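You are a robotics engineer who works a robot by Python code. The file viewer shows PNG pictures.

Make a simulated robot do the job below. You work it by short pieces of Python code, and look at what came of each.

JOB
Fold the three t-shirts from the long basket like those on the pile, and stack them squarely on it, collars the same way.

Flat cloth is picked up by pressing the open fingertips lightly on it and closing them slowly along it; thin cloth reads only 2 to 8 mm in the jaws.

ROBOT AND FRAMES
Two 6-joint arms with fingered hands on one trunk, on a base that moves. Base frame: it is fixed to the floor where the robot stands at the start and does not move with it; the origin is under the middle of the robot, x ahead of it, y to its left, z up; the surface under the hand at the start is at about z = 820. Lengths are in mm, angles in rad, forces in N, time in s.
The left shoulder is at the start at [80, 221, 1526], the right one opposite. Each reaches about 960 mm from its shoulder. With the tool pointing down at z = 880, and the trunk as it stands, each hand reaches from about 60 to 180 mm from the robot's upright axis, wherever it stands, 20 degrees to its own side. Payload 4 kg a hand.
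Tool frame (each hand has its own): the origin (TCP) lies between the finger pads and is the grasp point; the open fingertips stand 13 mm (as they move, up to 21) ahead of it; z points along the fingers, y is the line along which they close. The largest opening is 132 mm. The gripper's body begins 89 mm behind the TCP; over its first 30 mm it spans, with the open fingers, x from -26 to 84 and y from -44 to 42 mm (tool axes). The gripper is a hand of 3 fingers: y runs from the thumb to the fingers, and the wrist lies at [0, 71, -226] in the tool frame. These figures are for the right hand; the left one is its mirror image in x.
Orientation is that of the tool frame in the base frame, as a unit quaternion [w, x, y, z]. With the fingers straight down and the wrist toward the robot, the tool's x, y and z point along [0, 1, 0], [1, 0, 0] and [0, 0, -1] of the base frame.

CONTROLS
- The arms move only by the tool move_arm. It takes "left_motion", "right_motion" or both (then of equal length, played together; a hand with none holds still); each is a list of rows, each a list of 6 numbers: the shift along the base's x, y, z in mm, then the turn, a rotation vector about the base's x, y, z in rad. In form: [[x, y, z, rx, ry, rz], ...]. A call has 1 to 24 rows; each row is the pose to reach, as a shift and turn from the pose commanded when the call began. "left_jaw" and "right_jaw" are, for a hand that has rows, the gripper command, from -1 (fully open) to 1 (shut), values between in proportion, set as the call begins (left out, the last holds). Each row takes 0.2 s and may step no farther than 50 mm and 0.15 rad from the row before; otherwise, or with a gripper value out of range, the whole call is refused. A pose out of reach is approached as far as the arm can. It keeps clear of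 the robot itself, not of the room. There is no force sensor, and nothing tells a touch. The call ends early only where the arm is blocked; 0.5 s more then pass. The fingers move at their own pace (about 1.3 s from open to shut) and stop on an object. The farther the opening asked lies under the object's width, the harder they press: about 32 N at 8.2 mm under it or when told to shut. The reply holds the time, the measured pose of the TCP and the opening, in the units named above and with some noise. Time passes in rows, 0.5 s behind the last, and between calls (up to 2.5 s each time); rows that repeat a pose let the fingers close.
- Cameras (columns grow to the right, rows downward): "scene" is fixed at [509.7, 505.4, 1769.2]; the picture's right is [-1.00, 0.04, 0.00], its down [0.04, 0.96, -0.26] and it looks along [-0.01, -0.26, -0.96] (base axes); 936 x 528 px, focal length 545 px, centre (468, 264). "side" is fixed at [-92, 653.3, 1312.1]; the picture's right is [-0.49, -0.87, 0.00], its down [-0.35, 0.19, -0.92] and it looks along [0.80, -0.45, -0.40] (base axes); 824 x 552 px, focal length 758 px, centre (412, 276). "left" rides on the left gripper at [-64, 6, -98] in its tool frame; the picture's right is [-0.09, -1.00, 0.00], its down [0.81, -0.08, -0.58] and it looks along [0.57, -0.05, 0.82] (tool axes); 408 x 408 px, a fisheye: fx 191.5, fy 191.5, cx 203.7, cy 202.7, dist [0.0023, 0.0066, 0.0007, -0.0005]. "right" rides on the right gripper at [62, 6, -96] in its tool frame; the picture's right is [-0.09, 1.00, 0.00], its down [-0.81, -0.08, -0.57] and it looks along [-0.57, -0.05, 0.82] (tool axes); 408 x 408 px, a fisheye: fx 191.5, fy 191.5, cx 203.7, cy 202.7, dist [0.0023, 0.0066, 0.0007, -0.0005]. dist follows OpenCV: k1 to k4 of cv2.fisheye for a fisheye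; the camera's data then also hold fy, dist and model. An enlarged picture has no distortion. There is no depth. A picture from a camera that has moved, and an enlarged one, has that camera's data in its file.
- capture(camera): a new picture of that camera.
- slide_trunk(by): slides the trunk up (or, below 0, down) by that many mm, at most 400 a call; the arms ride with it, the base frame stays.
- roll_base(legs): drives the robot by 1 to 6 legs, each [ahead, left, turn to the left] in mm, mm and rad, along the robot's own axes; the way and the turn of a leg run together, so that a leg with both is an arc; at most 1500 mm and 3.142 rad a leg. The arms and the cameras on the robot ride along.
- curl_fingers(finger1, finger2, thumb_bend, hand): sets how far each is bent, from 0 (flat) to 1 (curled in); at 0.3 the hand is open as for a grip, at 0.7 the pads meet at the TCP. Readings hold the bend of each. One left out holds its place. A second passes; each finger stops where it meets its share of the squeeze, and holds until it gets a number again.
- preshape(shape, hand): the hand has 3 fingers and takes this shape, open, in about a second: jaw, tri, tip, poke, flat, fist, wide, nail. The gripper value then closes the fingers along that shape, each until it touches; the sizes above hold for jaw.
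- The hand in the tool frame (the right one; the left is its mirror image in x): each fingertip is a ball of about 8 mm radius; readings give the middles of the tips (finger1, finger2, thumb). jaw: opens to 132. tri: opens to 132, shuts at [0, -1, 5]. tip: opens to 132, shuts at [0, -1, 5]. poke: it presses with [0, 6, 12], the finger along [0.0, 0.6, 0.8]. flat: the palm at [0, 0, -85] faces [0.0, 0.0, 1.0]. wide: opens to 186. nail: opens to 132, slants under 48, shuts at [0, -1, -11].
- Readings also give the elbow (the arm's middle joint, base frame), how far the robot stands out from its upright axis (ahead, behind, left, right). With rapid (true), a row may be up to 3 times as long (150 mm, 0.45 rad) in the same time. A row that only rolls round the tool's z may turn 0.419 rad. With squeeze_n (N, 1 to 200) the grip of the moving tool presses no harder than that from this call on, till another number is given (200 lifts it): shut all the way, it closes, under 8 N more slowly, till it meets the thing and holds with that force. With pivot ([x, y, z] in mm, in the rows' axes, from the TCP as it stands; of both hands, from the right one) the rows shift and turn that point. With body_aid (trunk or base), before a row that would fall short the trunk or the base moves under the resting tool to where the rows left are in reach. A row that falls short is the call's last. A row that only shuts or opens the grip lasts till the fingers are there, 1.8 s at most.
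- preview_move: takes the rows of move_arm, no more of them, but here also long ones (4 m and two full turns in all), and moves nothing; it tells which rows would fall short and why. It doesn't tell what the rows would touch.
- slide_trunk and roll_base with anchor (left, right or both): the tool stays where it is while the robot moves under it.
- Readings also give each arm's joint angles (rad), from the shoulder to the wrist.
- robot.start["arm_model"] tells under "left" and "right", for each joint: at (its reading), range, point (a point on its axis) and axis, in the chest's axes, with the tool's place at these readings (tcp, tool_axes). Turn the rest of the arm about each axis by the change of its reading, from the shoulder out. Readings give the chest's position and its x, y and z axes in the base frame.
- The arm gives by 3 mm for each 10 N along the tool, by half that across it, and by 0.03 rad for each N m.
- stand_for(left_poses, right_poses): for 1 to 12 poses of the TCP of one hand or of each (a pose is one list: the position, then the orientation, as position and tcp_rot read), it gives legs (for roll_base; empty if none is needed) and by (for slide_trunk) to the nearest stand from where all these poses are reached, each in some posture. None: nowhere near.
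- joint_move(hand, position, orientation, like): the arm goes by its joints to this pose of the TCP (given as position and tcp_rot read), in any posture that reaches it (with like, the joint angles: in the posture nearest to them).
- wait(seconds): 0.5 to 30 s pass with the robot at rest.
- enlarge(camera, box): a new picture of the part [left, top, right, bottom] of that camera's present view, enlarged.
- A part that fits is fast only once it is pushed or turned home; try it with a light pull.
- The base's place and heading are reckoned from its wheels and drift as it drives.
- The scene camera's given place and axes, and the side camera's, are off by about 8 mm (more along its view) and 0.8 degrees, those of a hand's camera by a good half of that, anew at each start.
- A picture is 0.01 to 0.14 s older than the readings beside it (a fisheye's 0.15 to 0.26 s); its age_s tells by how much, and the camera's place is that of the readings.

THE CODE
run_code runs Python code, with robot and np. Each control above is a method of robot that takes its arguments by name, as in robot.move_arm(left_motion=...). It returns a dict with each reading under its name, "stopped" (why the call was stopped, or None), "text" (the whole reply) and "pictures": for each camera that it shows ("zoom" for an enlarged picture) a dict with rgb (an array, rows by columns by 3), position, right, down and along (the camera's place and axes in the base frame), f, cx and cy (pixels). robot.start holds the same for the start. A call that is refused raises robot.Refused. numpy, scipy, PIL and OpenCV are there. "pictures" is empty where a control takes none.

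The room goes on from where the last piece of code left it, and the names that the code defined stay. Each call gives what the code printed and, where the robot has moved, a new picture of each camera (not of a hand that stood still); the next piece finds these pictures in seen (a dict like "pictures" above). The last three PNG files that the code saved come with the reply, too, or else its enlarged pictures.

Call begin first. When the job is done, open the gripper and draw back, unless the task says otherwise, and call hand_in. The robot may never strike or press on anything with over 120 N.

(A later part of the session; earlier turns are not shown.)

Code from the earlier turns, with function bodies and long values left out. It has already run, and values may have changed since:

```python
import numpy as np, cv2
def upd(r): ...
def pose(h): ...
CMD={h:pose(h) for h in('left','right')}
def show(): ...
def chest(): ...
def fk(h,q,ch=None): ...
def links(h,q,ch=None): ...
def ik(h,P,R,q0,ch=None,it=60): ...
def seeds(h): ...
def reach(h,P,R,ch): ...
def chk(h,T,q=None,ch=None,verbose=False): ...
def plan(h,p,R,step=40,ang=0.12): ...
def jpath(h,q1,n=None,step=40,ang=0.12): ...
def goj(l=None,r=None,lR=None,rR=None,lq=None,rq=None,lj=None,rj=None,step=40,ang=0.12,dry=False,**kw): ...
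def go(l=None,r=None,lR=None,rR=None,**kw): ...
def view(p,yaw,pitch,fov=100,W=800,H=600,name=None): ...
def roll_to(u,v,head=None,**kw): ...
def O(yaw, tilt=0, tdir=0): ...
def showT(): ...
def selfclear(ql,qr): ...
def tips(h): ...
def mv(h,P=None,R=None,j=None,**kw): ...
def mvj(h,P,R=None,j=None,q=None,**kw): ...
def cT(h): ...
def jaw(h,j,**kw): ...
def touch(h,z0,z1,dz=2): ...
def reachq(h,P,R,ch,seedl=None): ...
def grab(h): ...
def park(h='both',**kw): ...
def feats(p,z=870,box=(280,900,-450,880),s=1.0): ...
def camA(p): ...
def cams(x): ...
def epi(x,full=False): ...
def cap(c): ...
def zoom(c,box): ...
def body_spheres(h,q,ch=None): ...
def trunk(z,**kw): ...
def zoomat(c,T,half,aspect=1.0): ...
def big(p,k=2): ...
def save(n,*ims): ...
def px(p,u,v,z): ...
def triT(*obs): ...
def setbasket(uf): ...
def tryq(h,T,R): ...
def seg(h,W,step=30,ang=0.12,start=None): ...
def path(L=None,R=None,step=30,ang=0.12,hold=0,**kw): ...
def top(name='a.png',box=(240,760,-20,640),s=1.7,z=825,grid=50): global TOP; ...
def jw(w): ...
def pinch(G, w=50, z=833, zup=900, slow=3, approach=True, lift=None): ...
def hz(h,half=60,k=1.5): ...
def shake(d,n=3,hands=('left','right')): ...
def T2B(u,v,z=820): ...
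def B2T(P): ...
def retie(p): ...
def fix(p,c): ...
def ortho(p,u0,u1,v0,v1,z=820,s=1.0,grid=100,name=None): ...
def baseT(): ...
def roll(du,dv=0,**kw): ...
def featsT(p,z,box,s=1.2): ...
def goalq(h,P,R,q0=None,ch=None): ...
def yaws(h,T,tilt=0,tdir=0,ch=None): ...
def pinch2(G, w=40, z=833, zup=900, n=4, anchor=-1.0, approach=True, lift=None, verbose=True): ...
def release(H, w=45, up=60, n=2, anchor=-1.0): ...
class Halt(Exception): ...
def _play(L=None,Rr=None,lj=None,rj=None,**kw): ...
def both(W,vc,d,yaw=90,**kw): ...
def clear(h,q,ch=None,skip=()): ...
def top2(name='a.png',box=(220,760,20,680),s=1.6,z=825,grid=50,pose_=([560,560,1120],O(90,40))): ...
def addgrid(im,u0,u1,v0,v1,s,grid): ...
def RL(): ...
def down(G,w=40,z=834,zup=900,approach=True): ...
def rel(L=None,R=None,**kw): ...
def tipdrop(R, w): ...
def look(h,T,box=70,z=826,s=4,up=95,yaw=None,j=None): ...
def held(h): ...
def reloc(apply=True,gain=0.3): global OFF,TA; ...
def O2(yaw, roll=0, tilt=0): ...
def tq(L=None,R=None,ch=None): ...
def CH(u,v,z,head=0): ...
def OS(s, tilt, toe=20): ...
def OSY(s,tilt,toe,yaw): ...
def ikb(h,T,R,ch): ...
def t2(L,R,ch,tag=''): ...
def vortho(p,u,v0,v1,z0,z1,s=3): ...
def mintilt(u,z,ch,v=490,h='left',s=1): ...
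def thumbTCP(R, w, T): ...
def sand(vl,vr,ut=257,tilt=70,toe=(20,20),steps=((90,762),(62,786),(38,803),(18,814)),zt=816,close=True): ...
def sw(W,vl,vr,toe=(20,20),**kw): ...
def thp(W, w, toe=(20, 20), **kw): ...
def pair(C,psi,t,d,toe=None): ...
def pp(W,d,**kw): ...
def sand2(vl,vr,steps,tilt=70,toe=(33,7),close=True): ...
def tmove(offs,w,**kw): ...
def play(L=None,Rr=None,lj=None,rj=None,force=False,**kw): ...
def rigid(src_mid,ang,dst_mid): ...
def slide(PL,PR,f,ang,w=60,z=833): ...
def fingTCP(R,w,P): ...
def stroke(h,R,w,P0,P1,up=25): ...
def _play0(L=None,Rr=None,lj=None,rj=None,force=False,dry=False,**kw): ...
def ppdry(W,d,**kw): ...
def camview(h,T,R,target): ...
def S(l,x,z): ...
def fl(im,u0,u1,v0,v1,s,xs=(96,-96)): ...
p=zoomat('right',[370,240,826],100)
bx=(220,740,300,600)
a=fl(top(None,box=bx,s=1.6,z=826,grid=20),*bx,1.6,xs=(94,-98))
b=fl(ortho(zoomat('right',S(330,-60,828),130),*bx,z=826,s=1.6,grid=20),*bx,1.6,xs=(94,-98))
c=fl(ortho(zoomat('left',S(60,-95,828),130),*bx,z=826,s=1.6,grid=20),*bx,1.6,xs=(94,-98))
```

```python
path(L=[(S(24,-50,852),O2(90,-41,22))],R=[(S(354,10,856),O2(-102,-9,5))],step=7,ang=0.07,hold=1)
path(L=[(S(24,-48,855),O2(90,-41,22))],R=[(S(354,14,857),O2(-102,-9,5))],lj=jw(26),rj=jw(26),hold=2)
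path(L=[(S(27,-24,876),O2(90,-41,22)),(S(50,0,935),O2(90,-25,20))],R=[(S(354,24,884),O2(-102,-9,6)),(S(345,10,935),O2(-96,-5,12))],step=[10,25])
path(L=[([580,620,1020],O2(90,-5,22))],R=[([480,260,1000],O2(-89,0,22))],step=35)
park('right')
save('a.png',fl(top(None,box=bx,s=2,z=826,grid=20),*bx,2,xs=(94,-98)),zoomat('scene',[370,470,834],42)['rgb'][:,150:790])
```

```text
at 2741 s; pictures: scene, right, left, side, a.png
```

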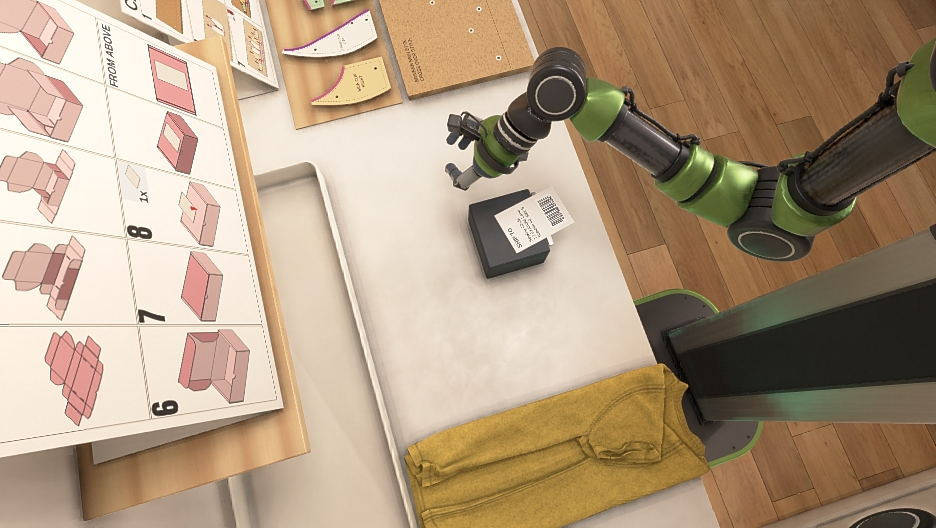

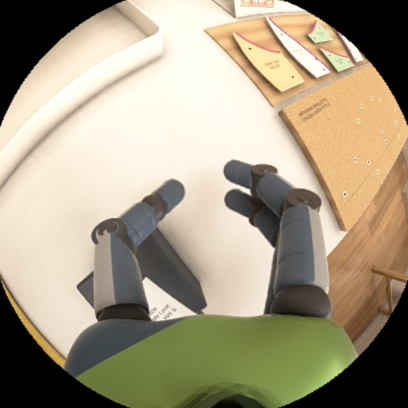

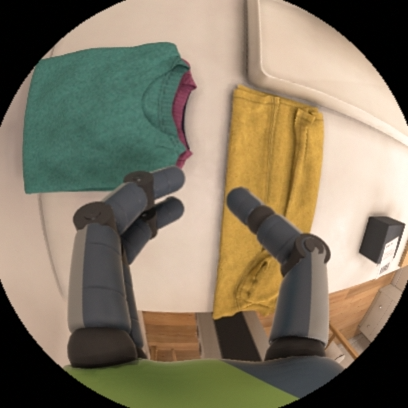

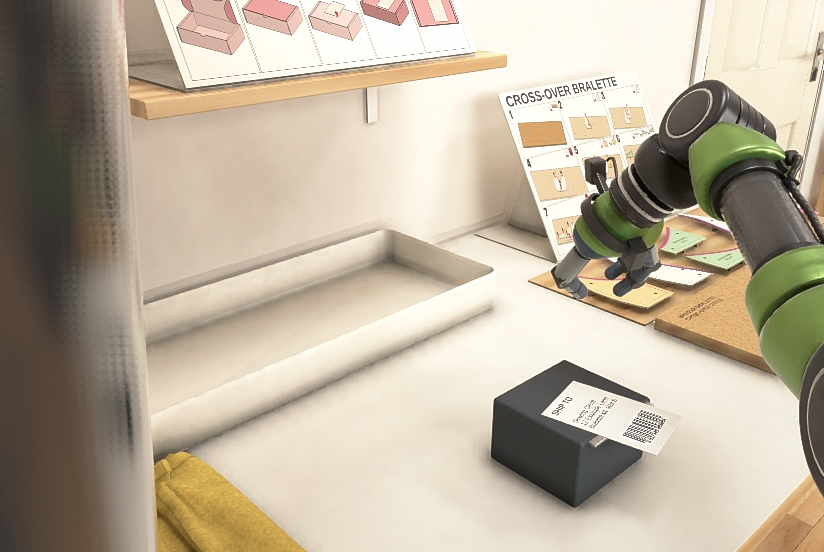

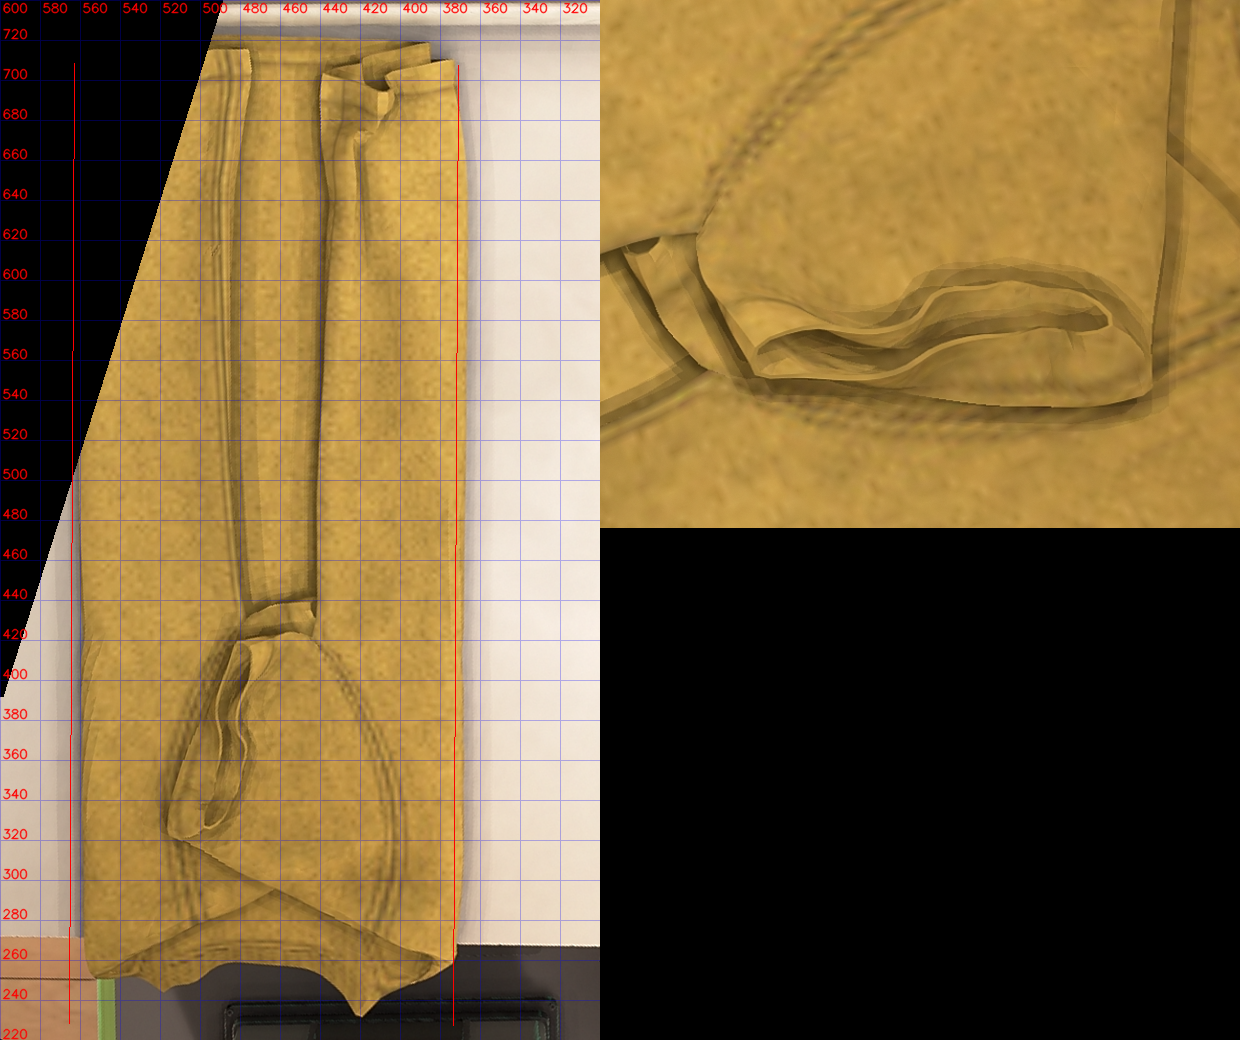

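```python
mvj('left',[420,500,950],O2(75,-15,10),j=jw(44))
stroke('left',O2(70,-20,0),44,[352,462,843],[376,535,843])
path(L=[([500,500,930],O2(80,-20,5))],step=30)
stroke('left',O2(90,-22,5),44,[684,396,839],[685,432,838.5])
rel([-40,120,90],None,step=30,hold=1)
mvj('left',[560,640,1020],O2(90,0,22))
save('a.png',fl(top(None,box=bx,s=2,z=826,grid=20),*bx,2,xs=(94,-98)),zoomat('scene',[370,470,834],42)['rgb'][:,150:790])
```

```text
[[363.6, 457.8, 844.1], [340.7, 465.8, 841.5], [331.2, 408.7, 863.0]]
[[386.3, 532.3, 844.6], [363.4, 540.3, 842.0], [353.8, 483.2, 863.7]]
[[696.4, 397.0, 841.1], [672.1, 397.2, 839.3], [682.0, 341.2, 863.6]]
[[696.5, 433.5, 839.7], [672.2, 433.7, 837.9], [682.1, 377.7, 862.2]]
at 2762 s; pictures: scene, left, side, a.png
```

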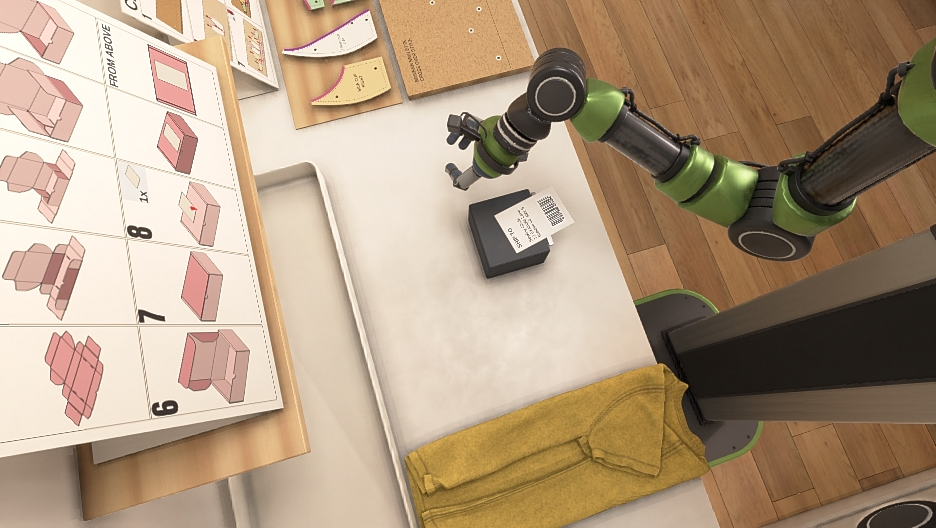

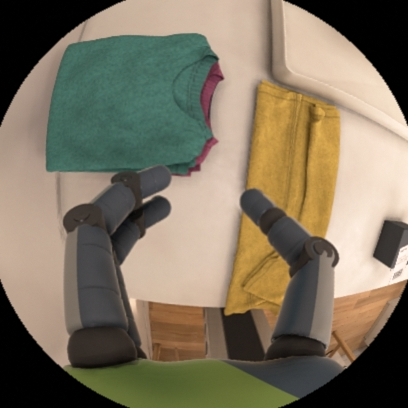

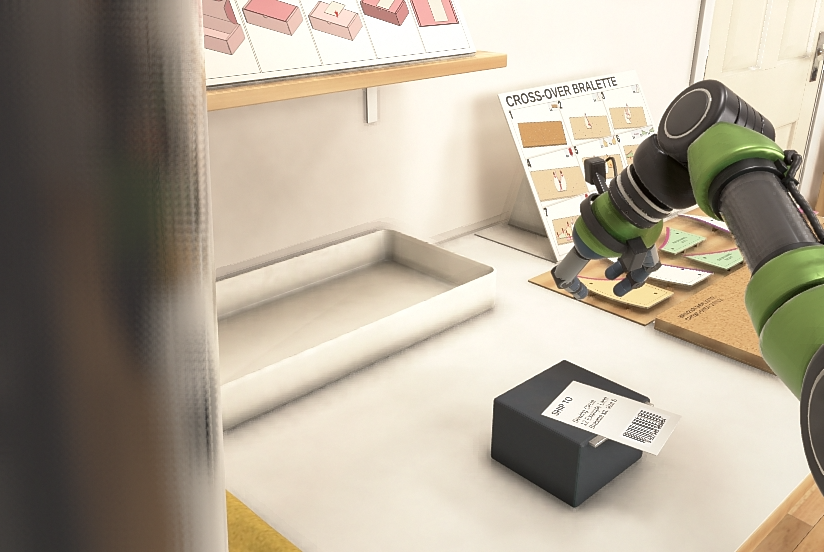

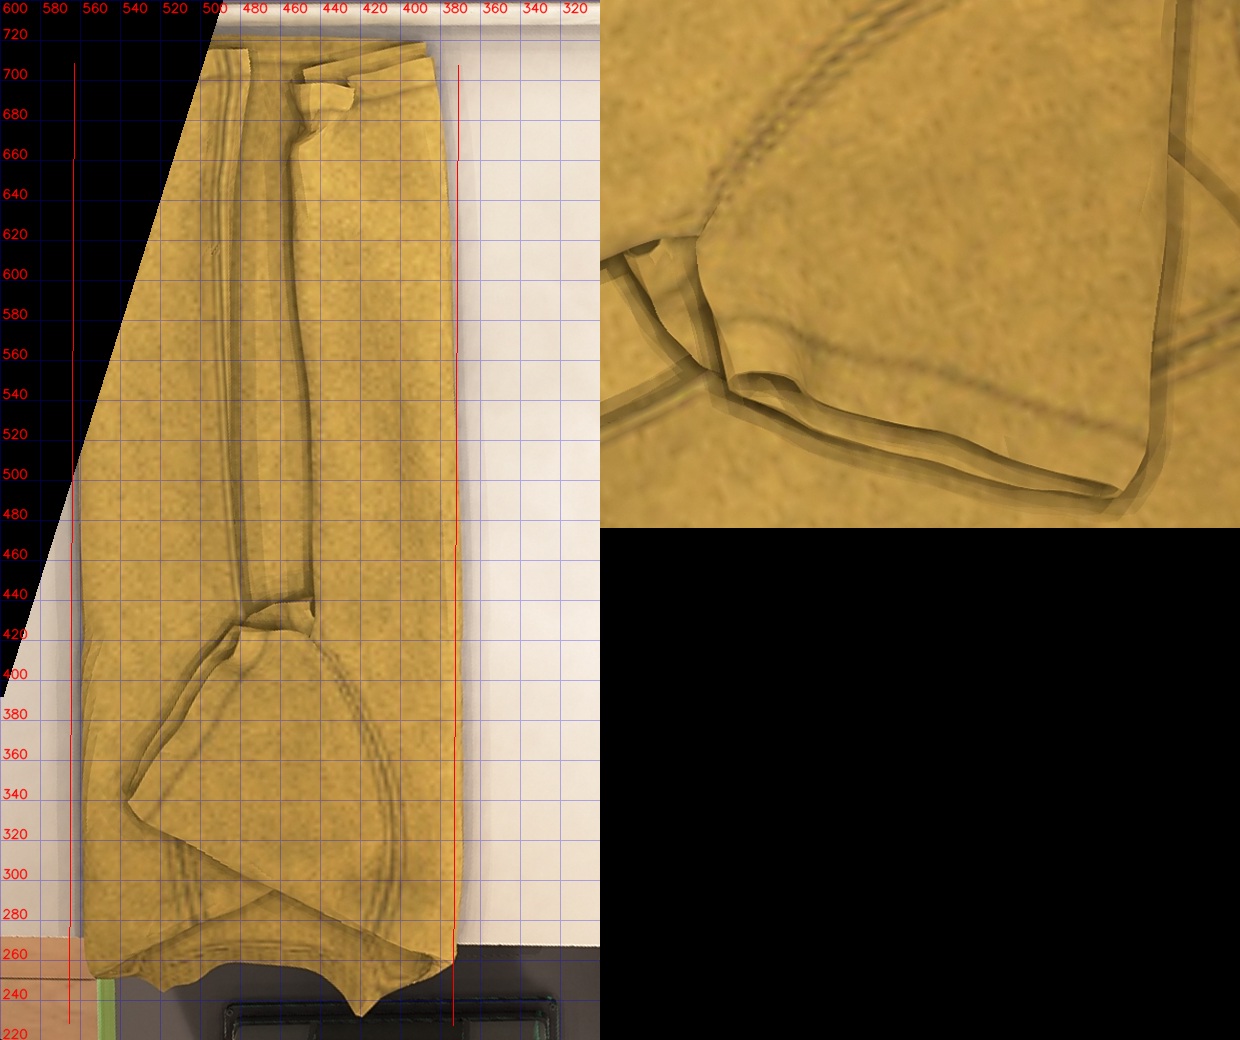

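```python
stroke('left',O2(90,-22,5),44,[660,430,837.5],[660,405,837.5])
rel([-40,120,90],None,step=30,hold=1)
mvj('left',[560,640,1020],O2(90,0,22),j=jw(100));upd(robot.wait(seconds=.5))
b=fl(ortho(zoomat('left',[600,470,828],110),*bx,z=828,s=2,grid=20),*bx,2,xs=(94,-98))
save('a.png',fl(top(None,box=bx,s=2,z=828,grid=20),*bx,2,xs=(94,-98)),b,zoomat('scene',[680,430,834],25)['rgb'][:,200:740])
```

```text
[[672.0, 430.6, 841.5], [647.7, 430.9, 839.6], [657.3, 374.8, 863.8]]
[[673.4, 406.7, 842.6], [649.1, 407.0, 840.7], [658.6, 350.9, 864.9]]
at 2773 s; pictures: scene, left, side, a.png
```

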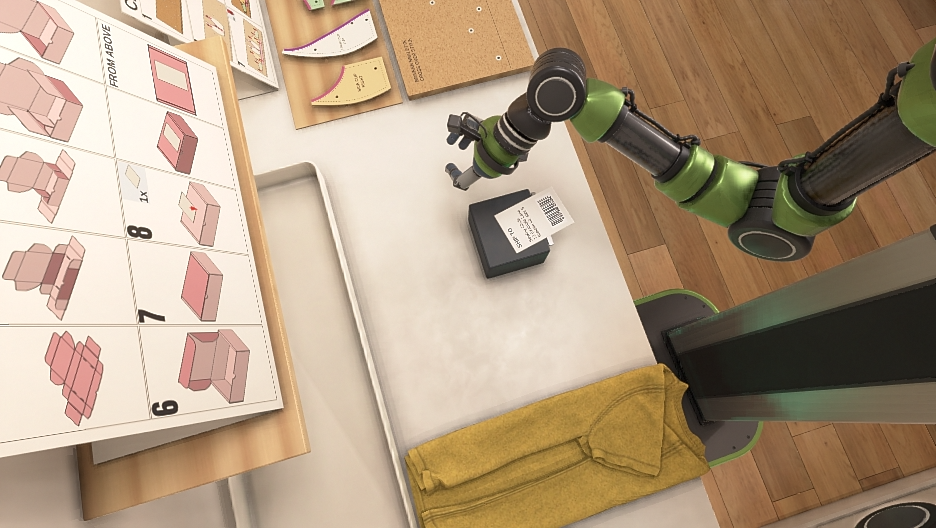

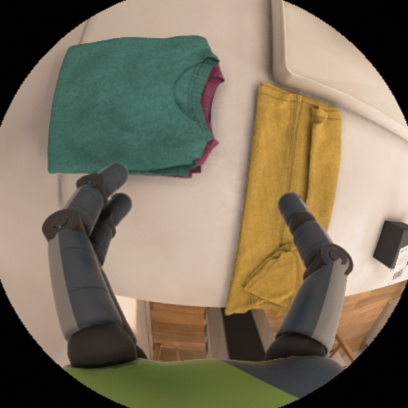

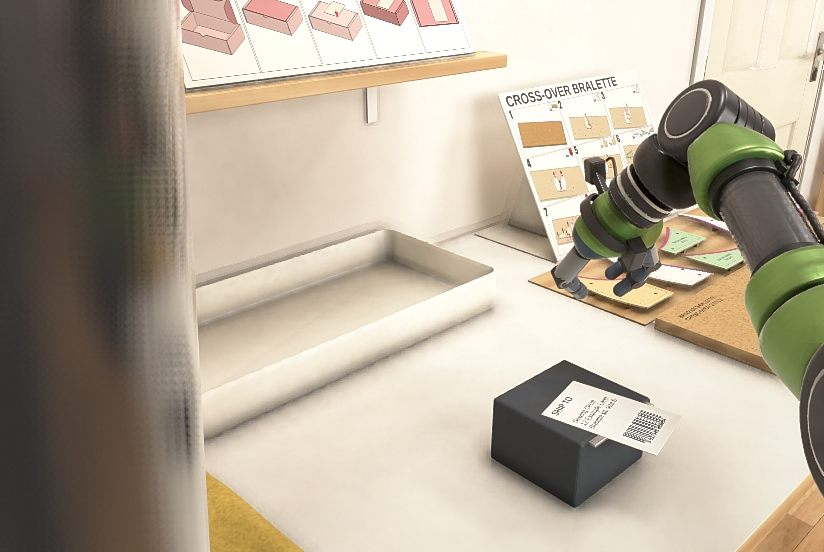

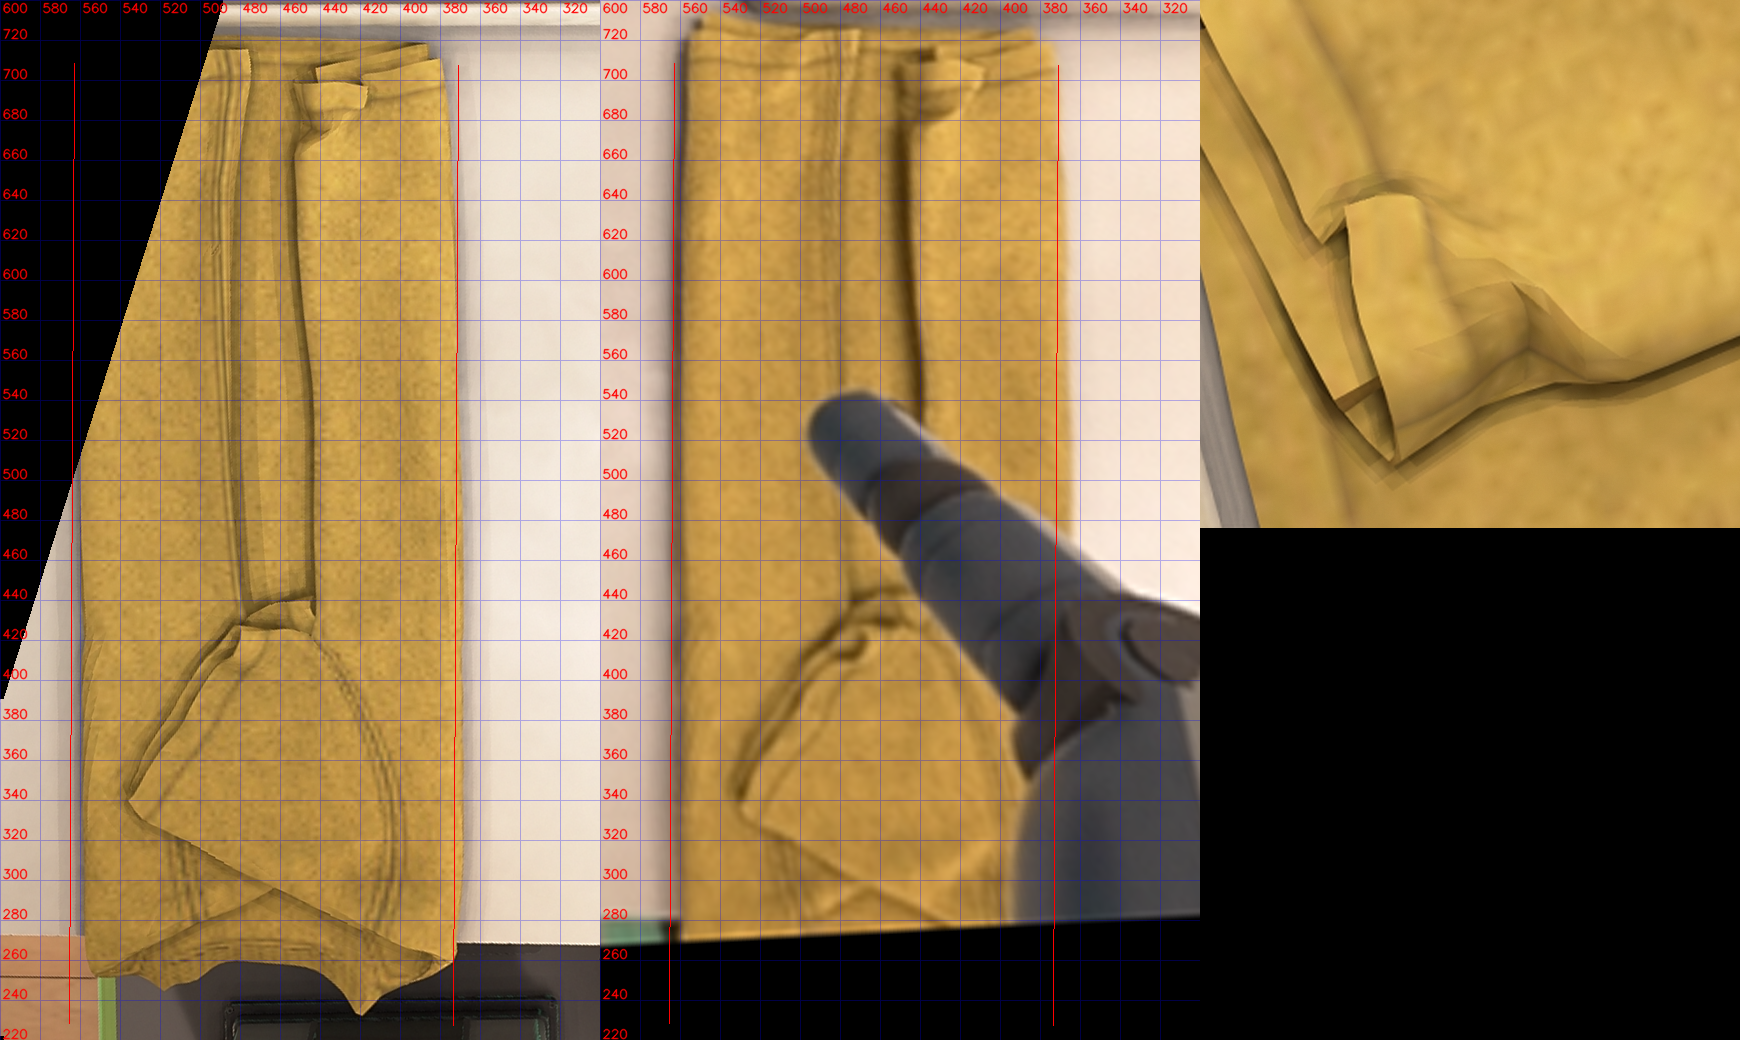

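```python
f=rigid(np.array([256.,464.]),0.3,np.array([226.,413.]))
PL=(400,464);PR=(630,466);print(f(PL),f(PR))
mvj('right',[540,220,1020],O(-90,20))
mvj('left',[430,490,950],O(90,14))
down({'left':(*PL,O(90,0)),'right':(*PR,O(-90,0))},w=112,z={'left':838,'right':836.5},zup=895)
path(L=[([*f(PL),838],O(90.3,0))],R=[([*f(PR),836.5],O(-89.7,0))],step=7,ang=0.03,hold=1)
rel([0,0,55],[0,0,55],step=25)
path(L=[([470,600,980],O2(90,0,20))],R=[([570,260,1020],O2(-89,5,20))],step=35,lj=jw(40),rj=jw(40))
park('right')
top('a.png',box=(180,740,260,560),s=1.8,z=828,grid=20)
```

```text
[370.   413.75] [599.98 416.96]
left down [400.  463.4 841.3] tipz [828.8 827.  829.4]
right down [629.2 467.  837.4] tipz [824.4 824.5 825.7]
at 2789 s; pictures: scene, right, left, side, a.png
```

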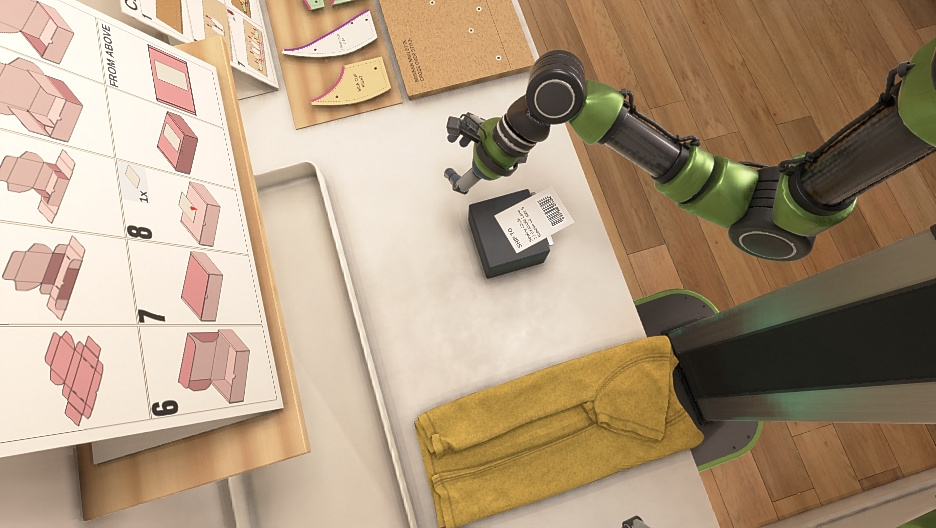

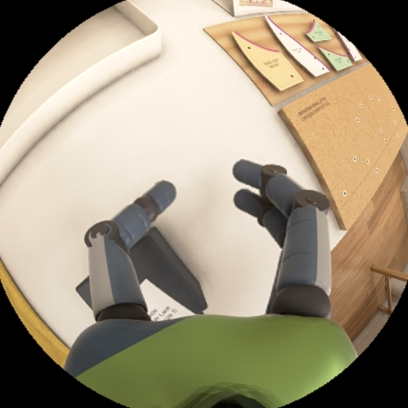

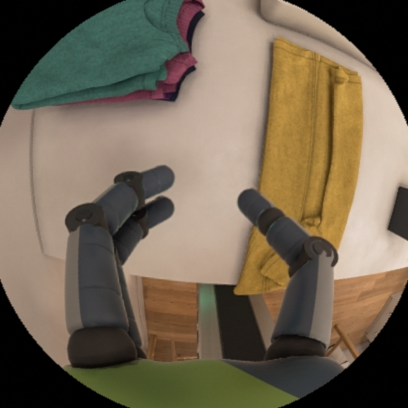

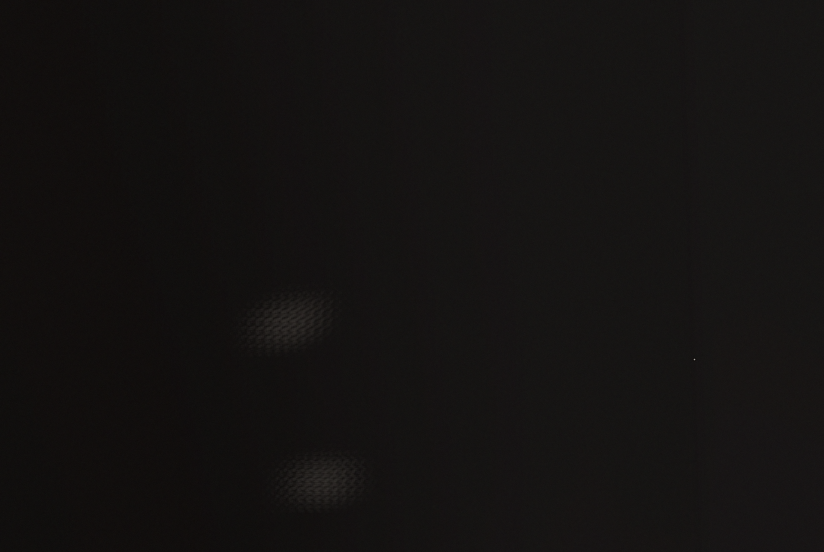

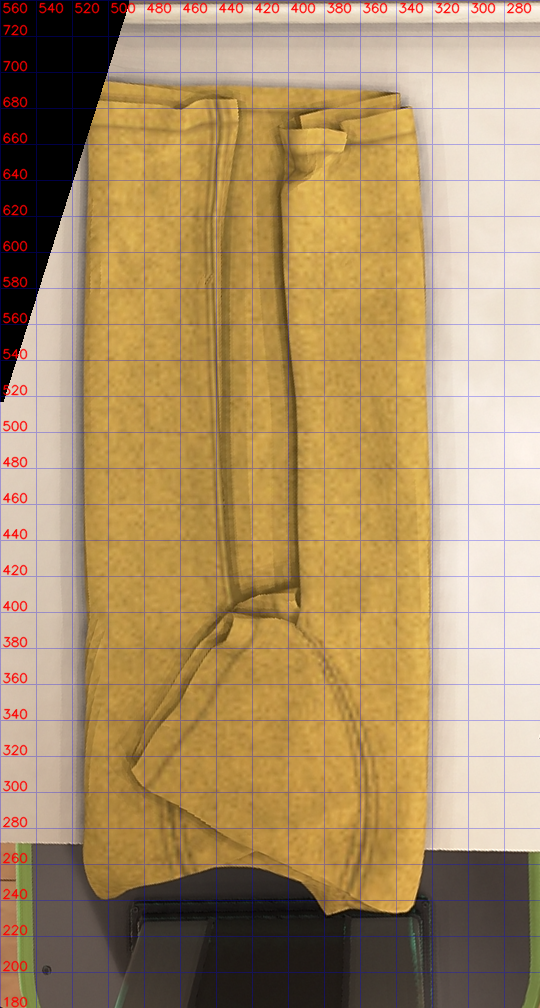

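```python
park('left');trunk(1578);roll(-235,-22);showT()
mvj('right',CMD['right'][0]*0+cT('right')+[0,0,0],j=jw(100))
RL();reloc(True,gain=0.8);showT()
Rl,Rr=OS(1,70,20),OS(-1,70,20)
mvj('right',[240,230,1060],O(-60,45),j=jw(40),step=45,ang=.14)
goj(l=T2B(170,515,930),lR=OS(1,60,20),r=T2B(170,320,930),rR=OS(-1,60,20),step=45,ang=.14,lj=jw(90),rj=jw(90))
path(L=[(thumbTCP(Rl,90,[165,490,762]),Rl)],R=[(thumbTCP(Rr,90,[165,346,762]),Rr)],hold=2)
pL=zoomat('left',[250,445,805],75);pR=zoomat('right',[250,390,805],75)
save('a.png',big(pL,2),big(pR,2));showT()
```

```text
left T [318.3, 769.6, 1082.9] w 40.6 j [0.42, -0.16, 0.0, 2.08, 0.6, -1.51, 1.21]
right T [267.9, -61.3, 1077.7] w 40.6 j [0.76, -0.16, 0.0, 2.06, 0.61, -1.5, 1.19]
baseT [-170.1  412.7] 0.214 chestz 1577.4 t 2795.5
reloc [-0.049, -1.184, -0.004] inl 22
reloc [0.033, 0.194, -0.003] inl 21
left T [314.6, 769.5, 1083.6] w 40.6 j [0.42, -0.17, 0.0, 2.08, 0.6, -1.51, 1.2]
right T [517.2, -128.8, 1062.1] w 101.0 j [0.64, 0.53, 0.0, 1.08, 0.84, -1.28, 1.03]
baseT [-172.8  410.7] 0.214 chestz 1578.0 t 2799.5
left T [177.9, 492.1, 813.9] w 88.5 j [-0.6, -0.38, 0.0, 1.2, -0.12, -0.27, 0.39]
right T [179.4, 345.8, 816.4] w 90.5 j [-0.65, -0.38, 0.0, 1.21, -0.28, -0.29, 0.62]
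baseT [-172.8  410.7] 0.214 chestz 1577.6 t 2809.4
at 2809 s; pictures: scene, right, left, side, a.png
```

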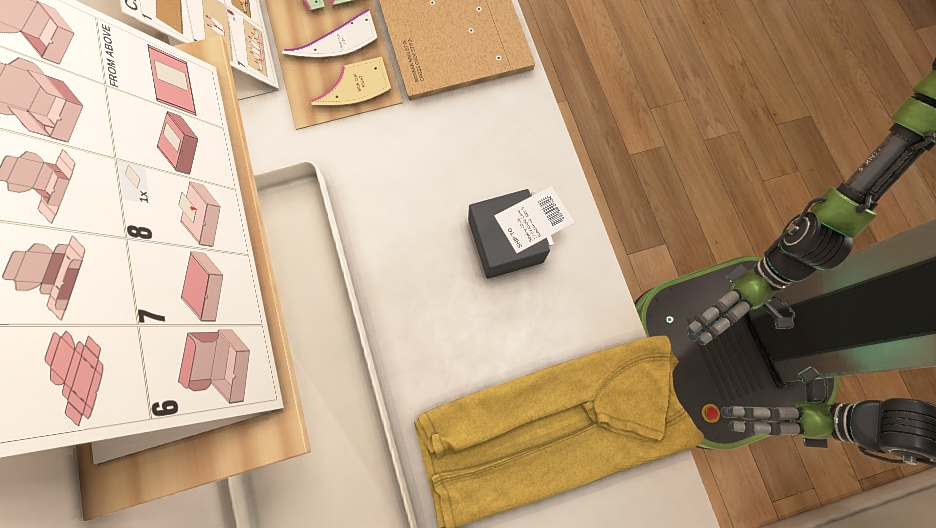

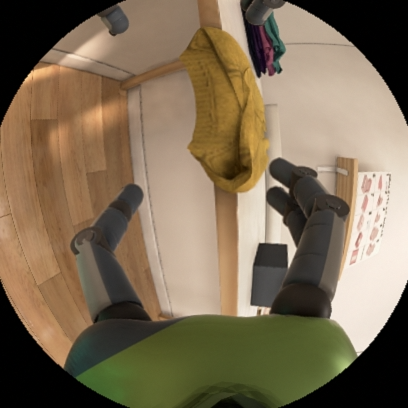

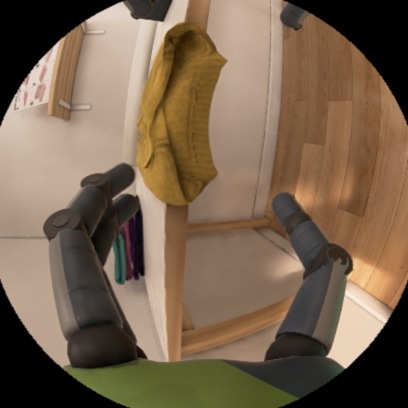

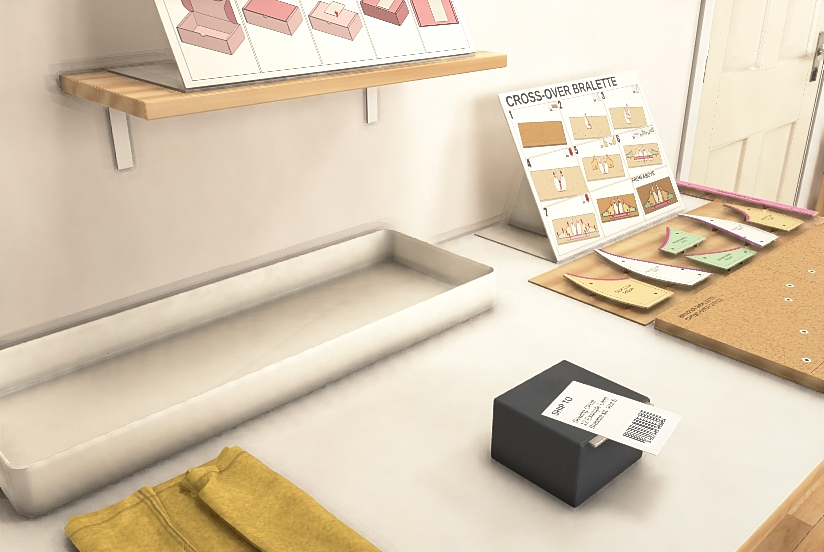

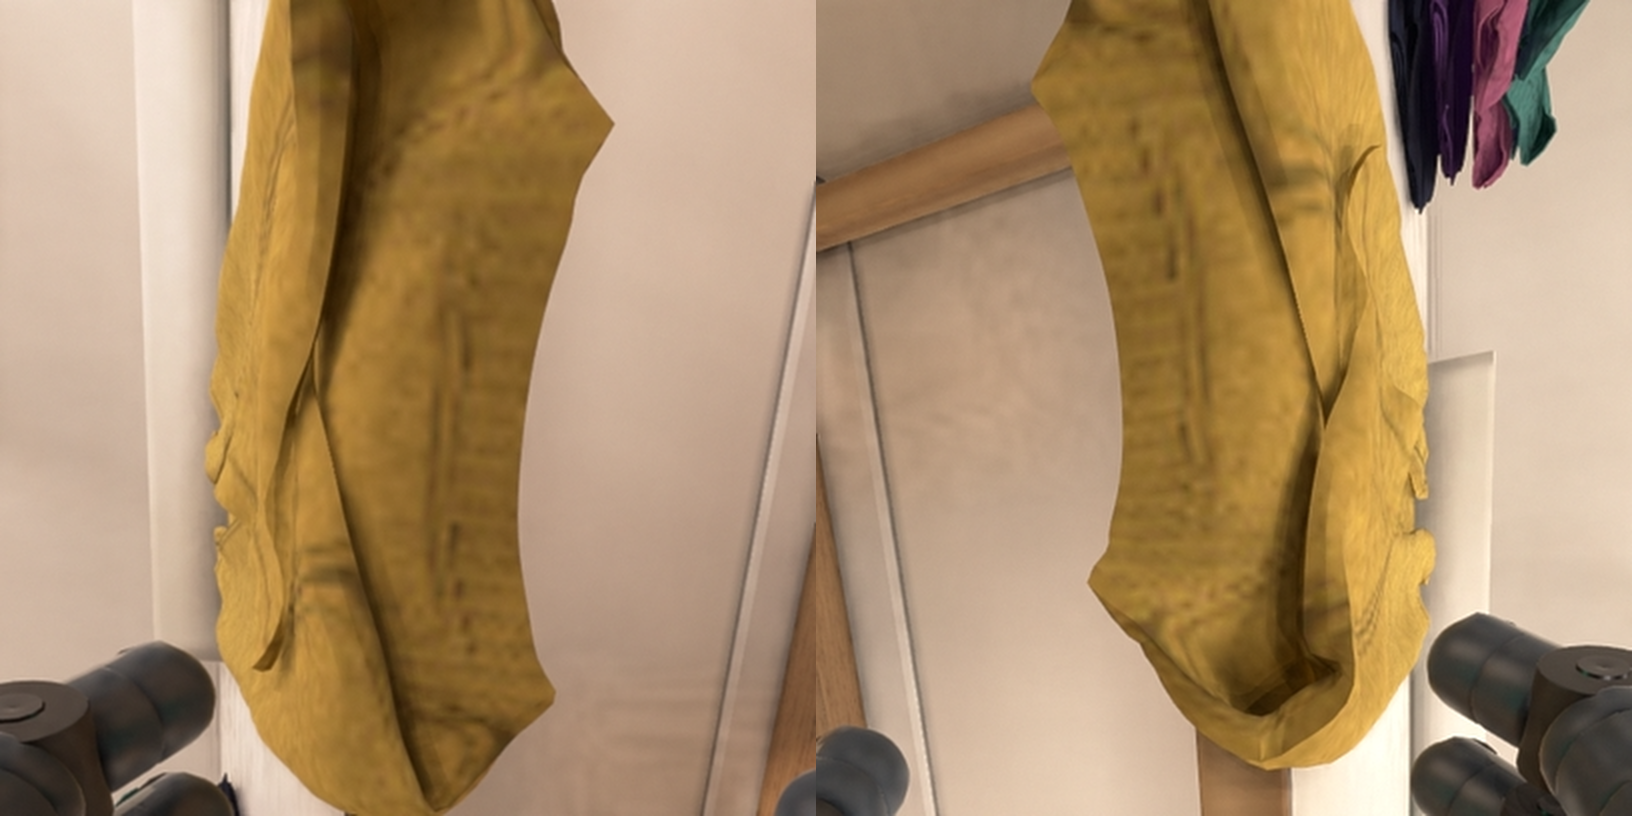

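```python
print(triT((pL,555/2,693/2),(pR,(1032-816)/2,88/2)),triT((pL,614/2,124/2),(pR,(1088-816)/2,582/2)))
```

```text
(array([255.5, 486.6, 767.8]), array([0.3, 0.3])) (array([231.6, 374.4, 780.9]), array([0., 0.]))
at 2809 s; pictures: none, as the robot has not moved
```

```python
vl,vr=493,344
def sand3(vl,vr,steps,tilt=70,toe=(20,20),zt=816,close=True):
    Rl,Rr=OS(1,tilt,toe[0]),OS(-1,tilt,toe[1]);w,ut,z=steps[0]
    path(L=[(thumbTCP(Rl,w,[ut-80,vl,z]),Rl)],R=[(thumbTCP(Rr,w,[ut-80,vr,z]),Rr)],lj=jw(w),rj=jw(w),hold=2)
    path(L=[(thumbTCP(Rl,w,[ut-20,vl,z]),Rl)],R=[(thumbTCP(Rr,w,[ut-20,vr,z]),Rr)],step=20,hold=2)
    for h in('left','right'):
        e=pose(h)[0]-CMD[h][0]
        if np.linalg.norm(e)<8: CMD[h]=(CMD[h][0]+e,CMD[h][1])
    for w,ut,z in steps:
        path(L=[(thumbTCP(Rl,w,[ut,vl,z]),Rl)],R=[(thumbTCP(Rr,w,[ut,vr,z]),Rr)],lj=jw(w),rj=jw(w),step=8)
        print(w,[np.round(tips(h)).tolist() for h in('left','right')])
sand3(vl,vr,[(106,266,752),(92,265,770),(70,258,786),(46,257,801)])
save('a.png',big(zoom('left',[110,80,320,290]),2),big(zoom('right',[100,80,310,290]),2))
```

```text
clearance (12, 'fing', 'table', 'left', 2) self (48, 'cam', 'cam', 2) margin 0.96
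106 [[[303.0, 482.0, 865.0], [311.0, 505.0, 862.0], [265.0, 495.0, 750.0]], [[305.0, 357.0, 868.0], [313.0, 335.0, 864.0], [267.0, 345.0, 752.0]]]
92 [[[297.0, 482.0, 870.0], [305.0, 504.0, 866.0], [263.0, 493.0, 769.0]], [[298.0, 356.0, 865.0], [307.0, 334.0, 864.0], [268.0, 345.0, 775.0]]]
70 [[[281.0, 482.0, 861.0], [289.0, 504.0, 860.0], [259.0, 493.0, 791.0]], [[284.0, 357.0, 864.0], [292.0, 336.0, 862.0], [258.0, 346.0, 786.0]]]
46 [[[272.0, 482.0, 855.0], [281.0, 504.0, 852.0], [256.0, 493.0, 803.0]], [[275.0, 357.0, 861.0], [283.0, 335.0, 859.0], [256.0, 346.0, 800.0]]]
at 2816 s; pictures: scene, right, left, side, a.png
```

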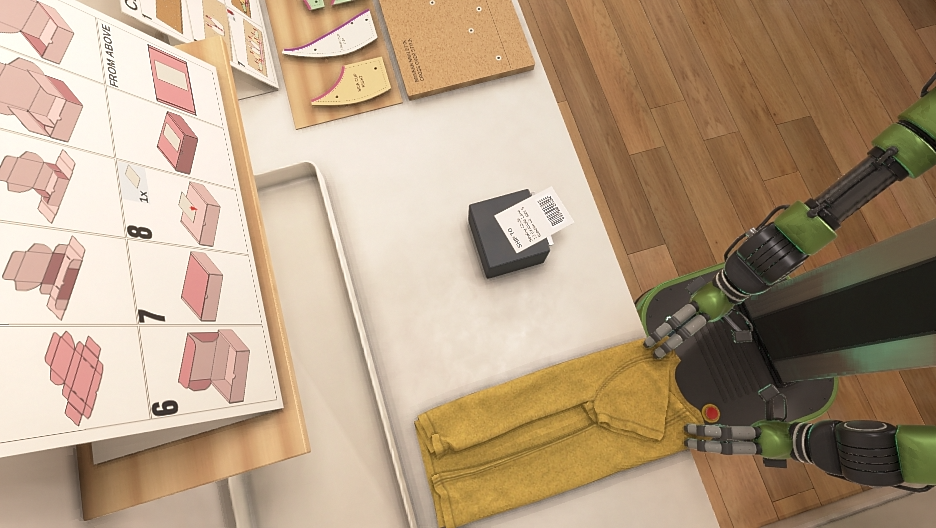

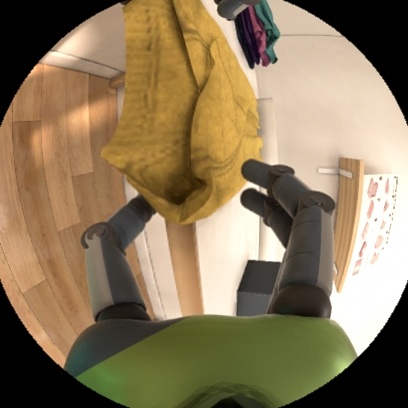

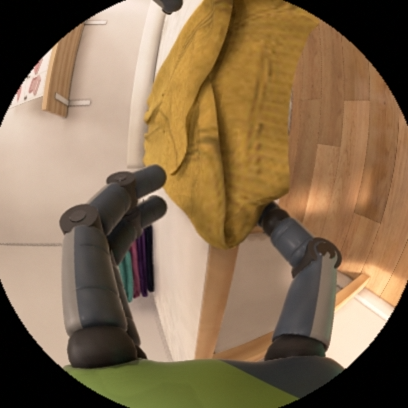

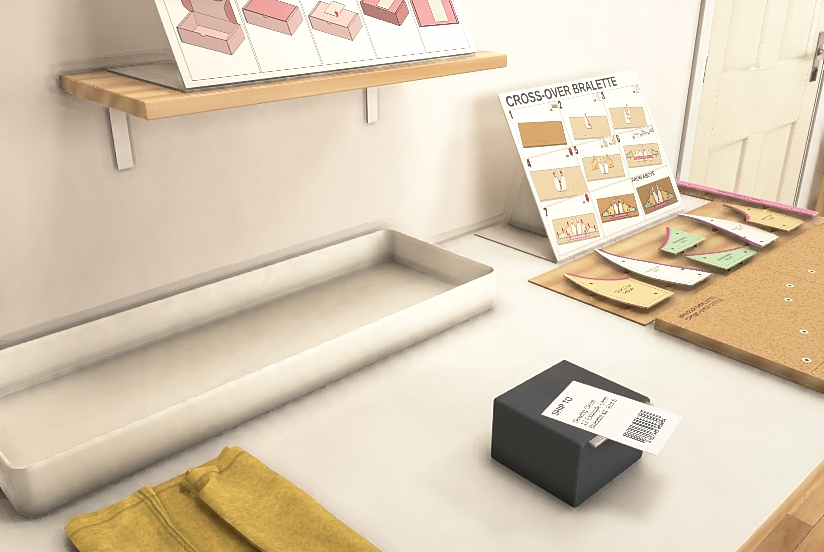

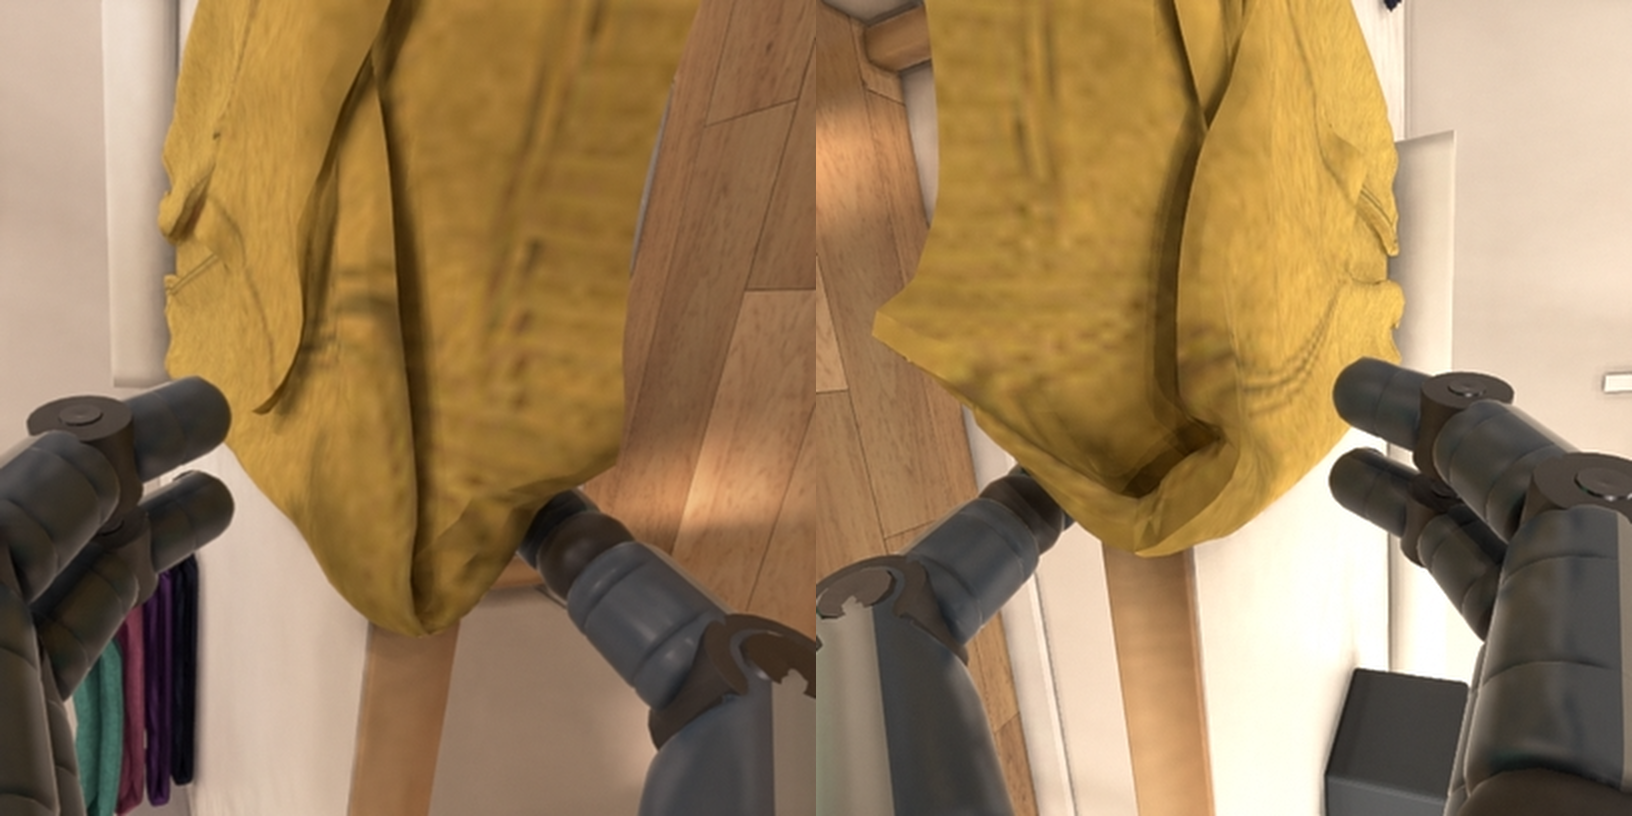

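```python
Rl,Rr=OS(1,70,20),OS(-1,70,20)
path(L=[(thumbTCP(Rl,20,[257,vl-1,813]),Rl)],R=[(thumbTCP(Rr,20,[257,vr+1,813]),Rr)],lj=jw(20),rj=jw(20),step=8)
path(L=[(thumbTCP(Rl,6,[257,vl-1,816]),Rl)],R=[(thumbTCP(Rr,6,[257,vr+1,816]),Rr)],lj=1,rj=1,step=8,hold=3)
print('held',held('left'),held('right'),[np.round(tips(h)).tolist() for h in('left','right')])
vl,vr=cT('left')[1],cT('right')[1];print(cT('left'),cT('right'))
sw([(256,850,70)],vl,vr,step=12,hold=1)
save('a.png',big(zoom('left',[110,80,320,290]),2),big(zoom('right',[100,80,310,290]),2));print(held('left'),held('right'))
```

```text
held 16.0 16.3 [[[257.0, 483.0, 837.0], [266.0, 505.0, 837.0], [254.0, 494.0, 824.0]], [[258.0, 356.0, 835.0], [267.0, 335.0, 833.0], [254.0, 344.0, 821.0]]]
[256.96 493.54 828.25] [256.96 343.46 828.25]
14.2 14.5
at 2820 s; pictures: scene, right, left, side, a.png
```

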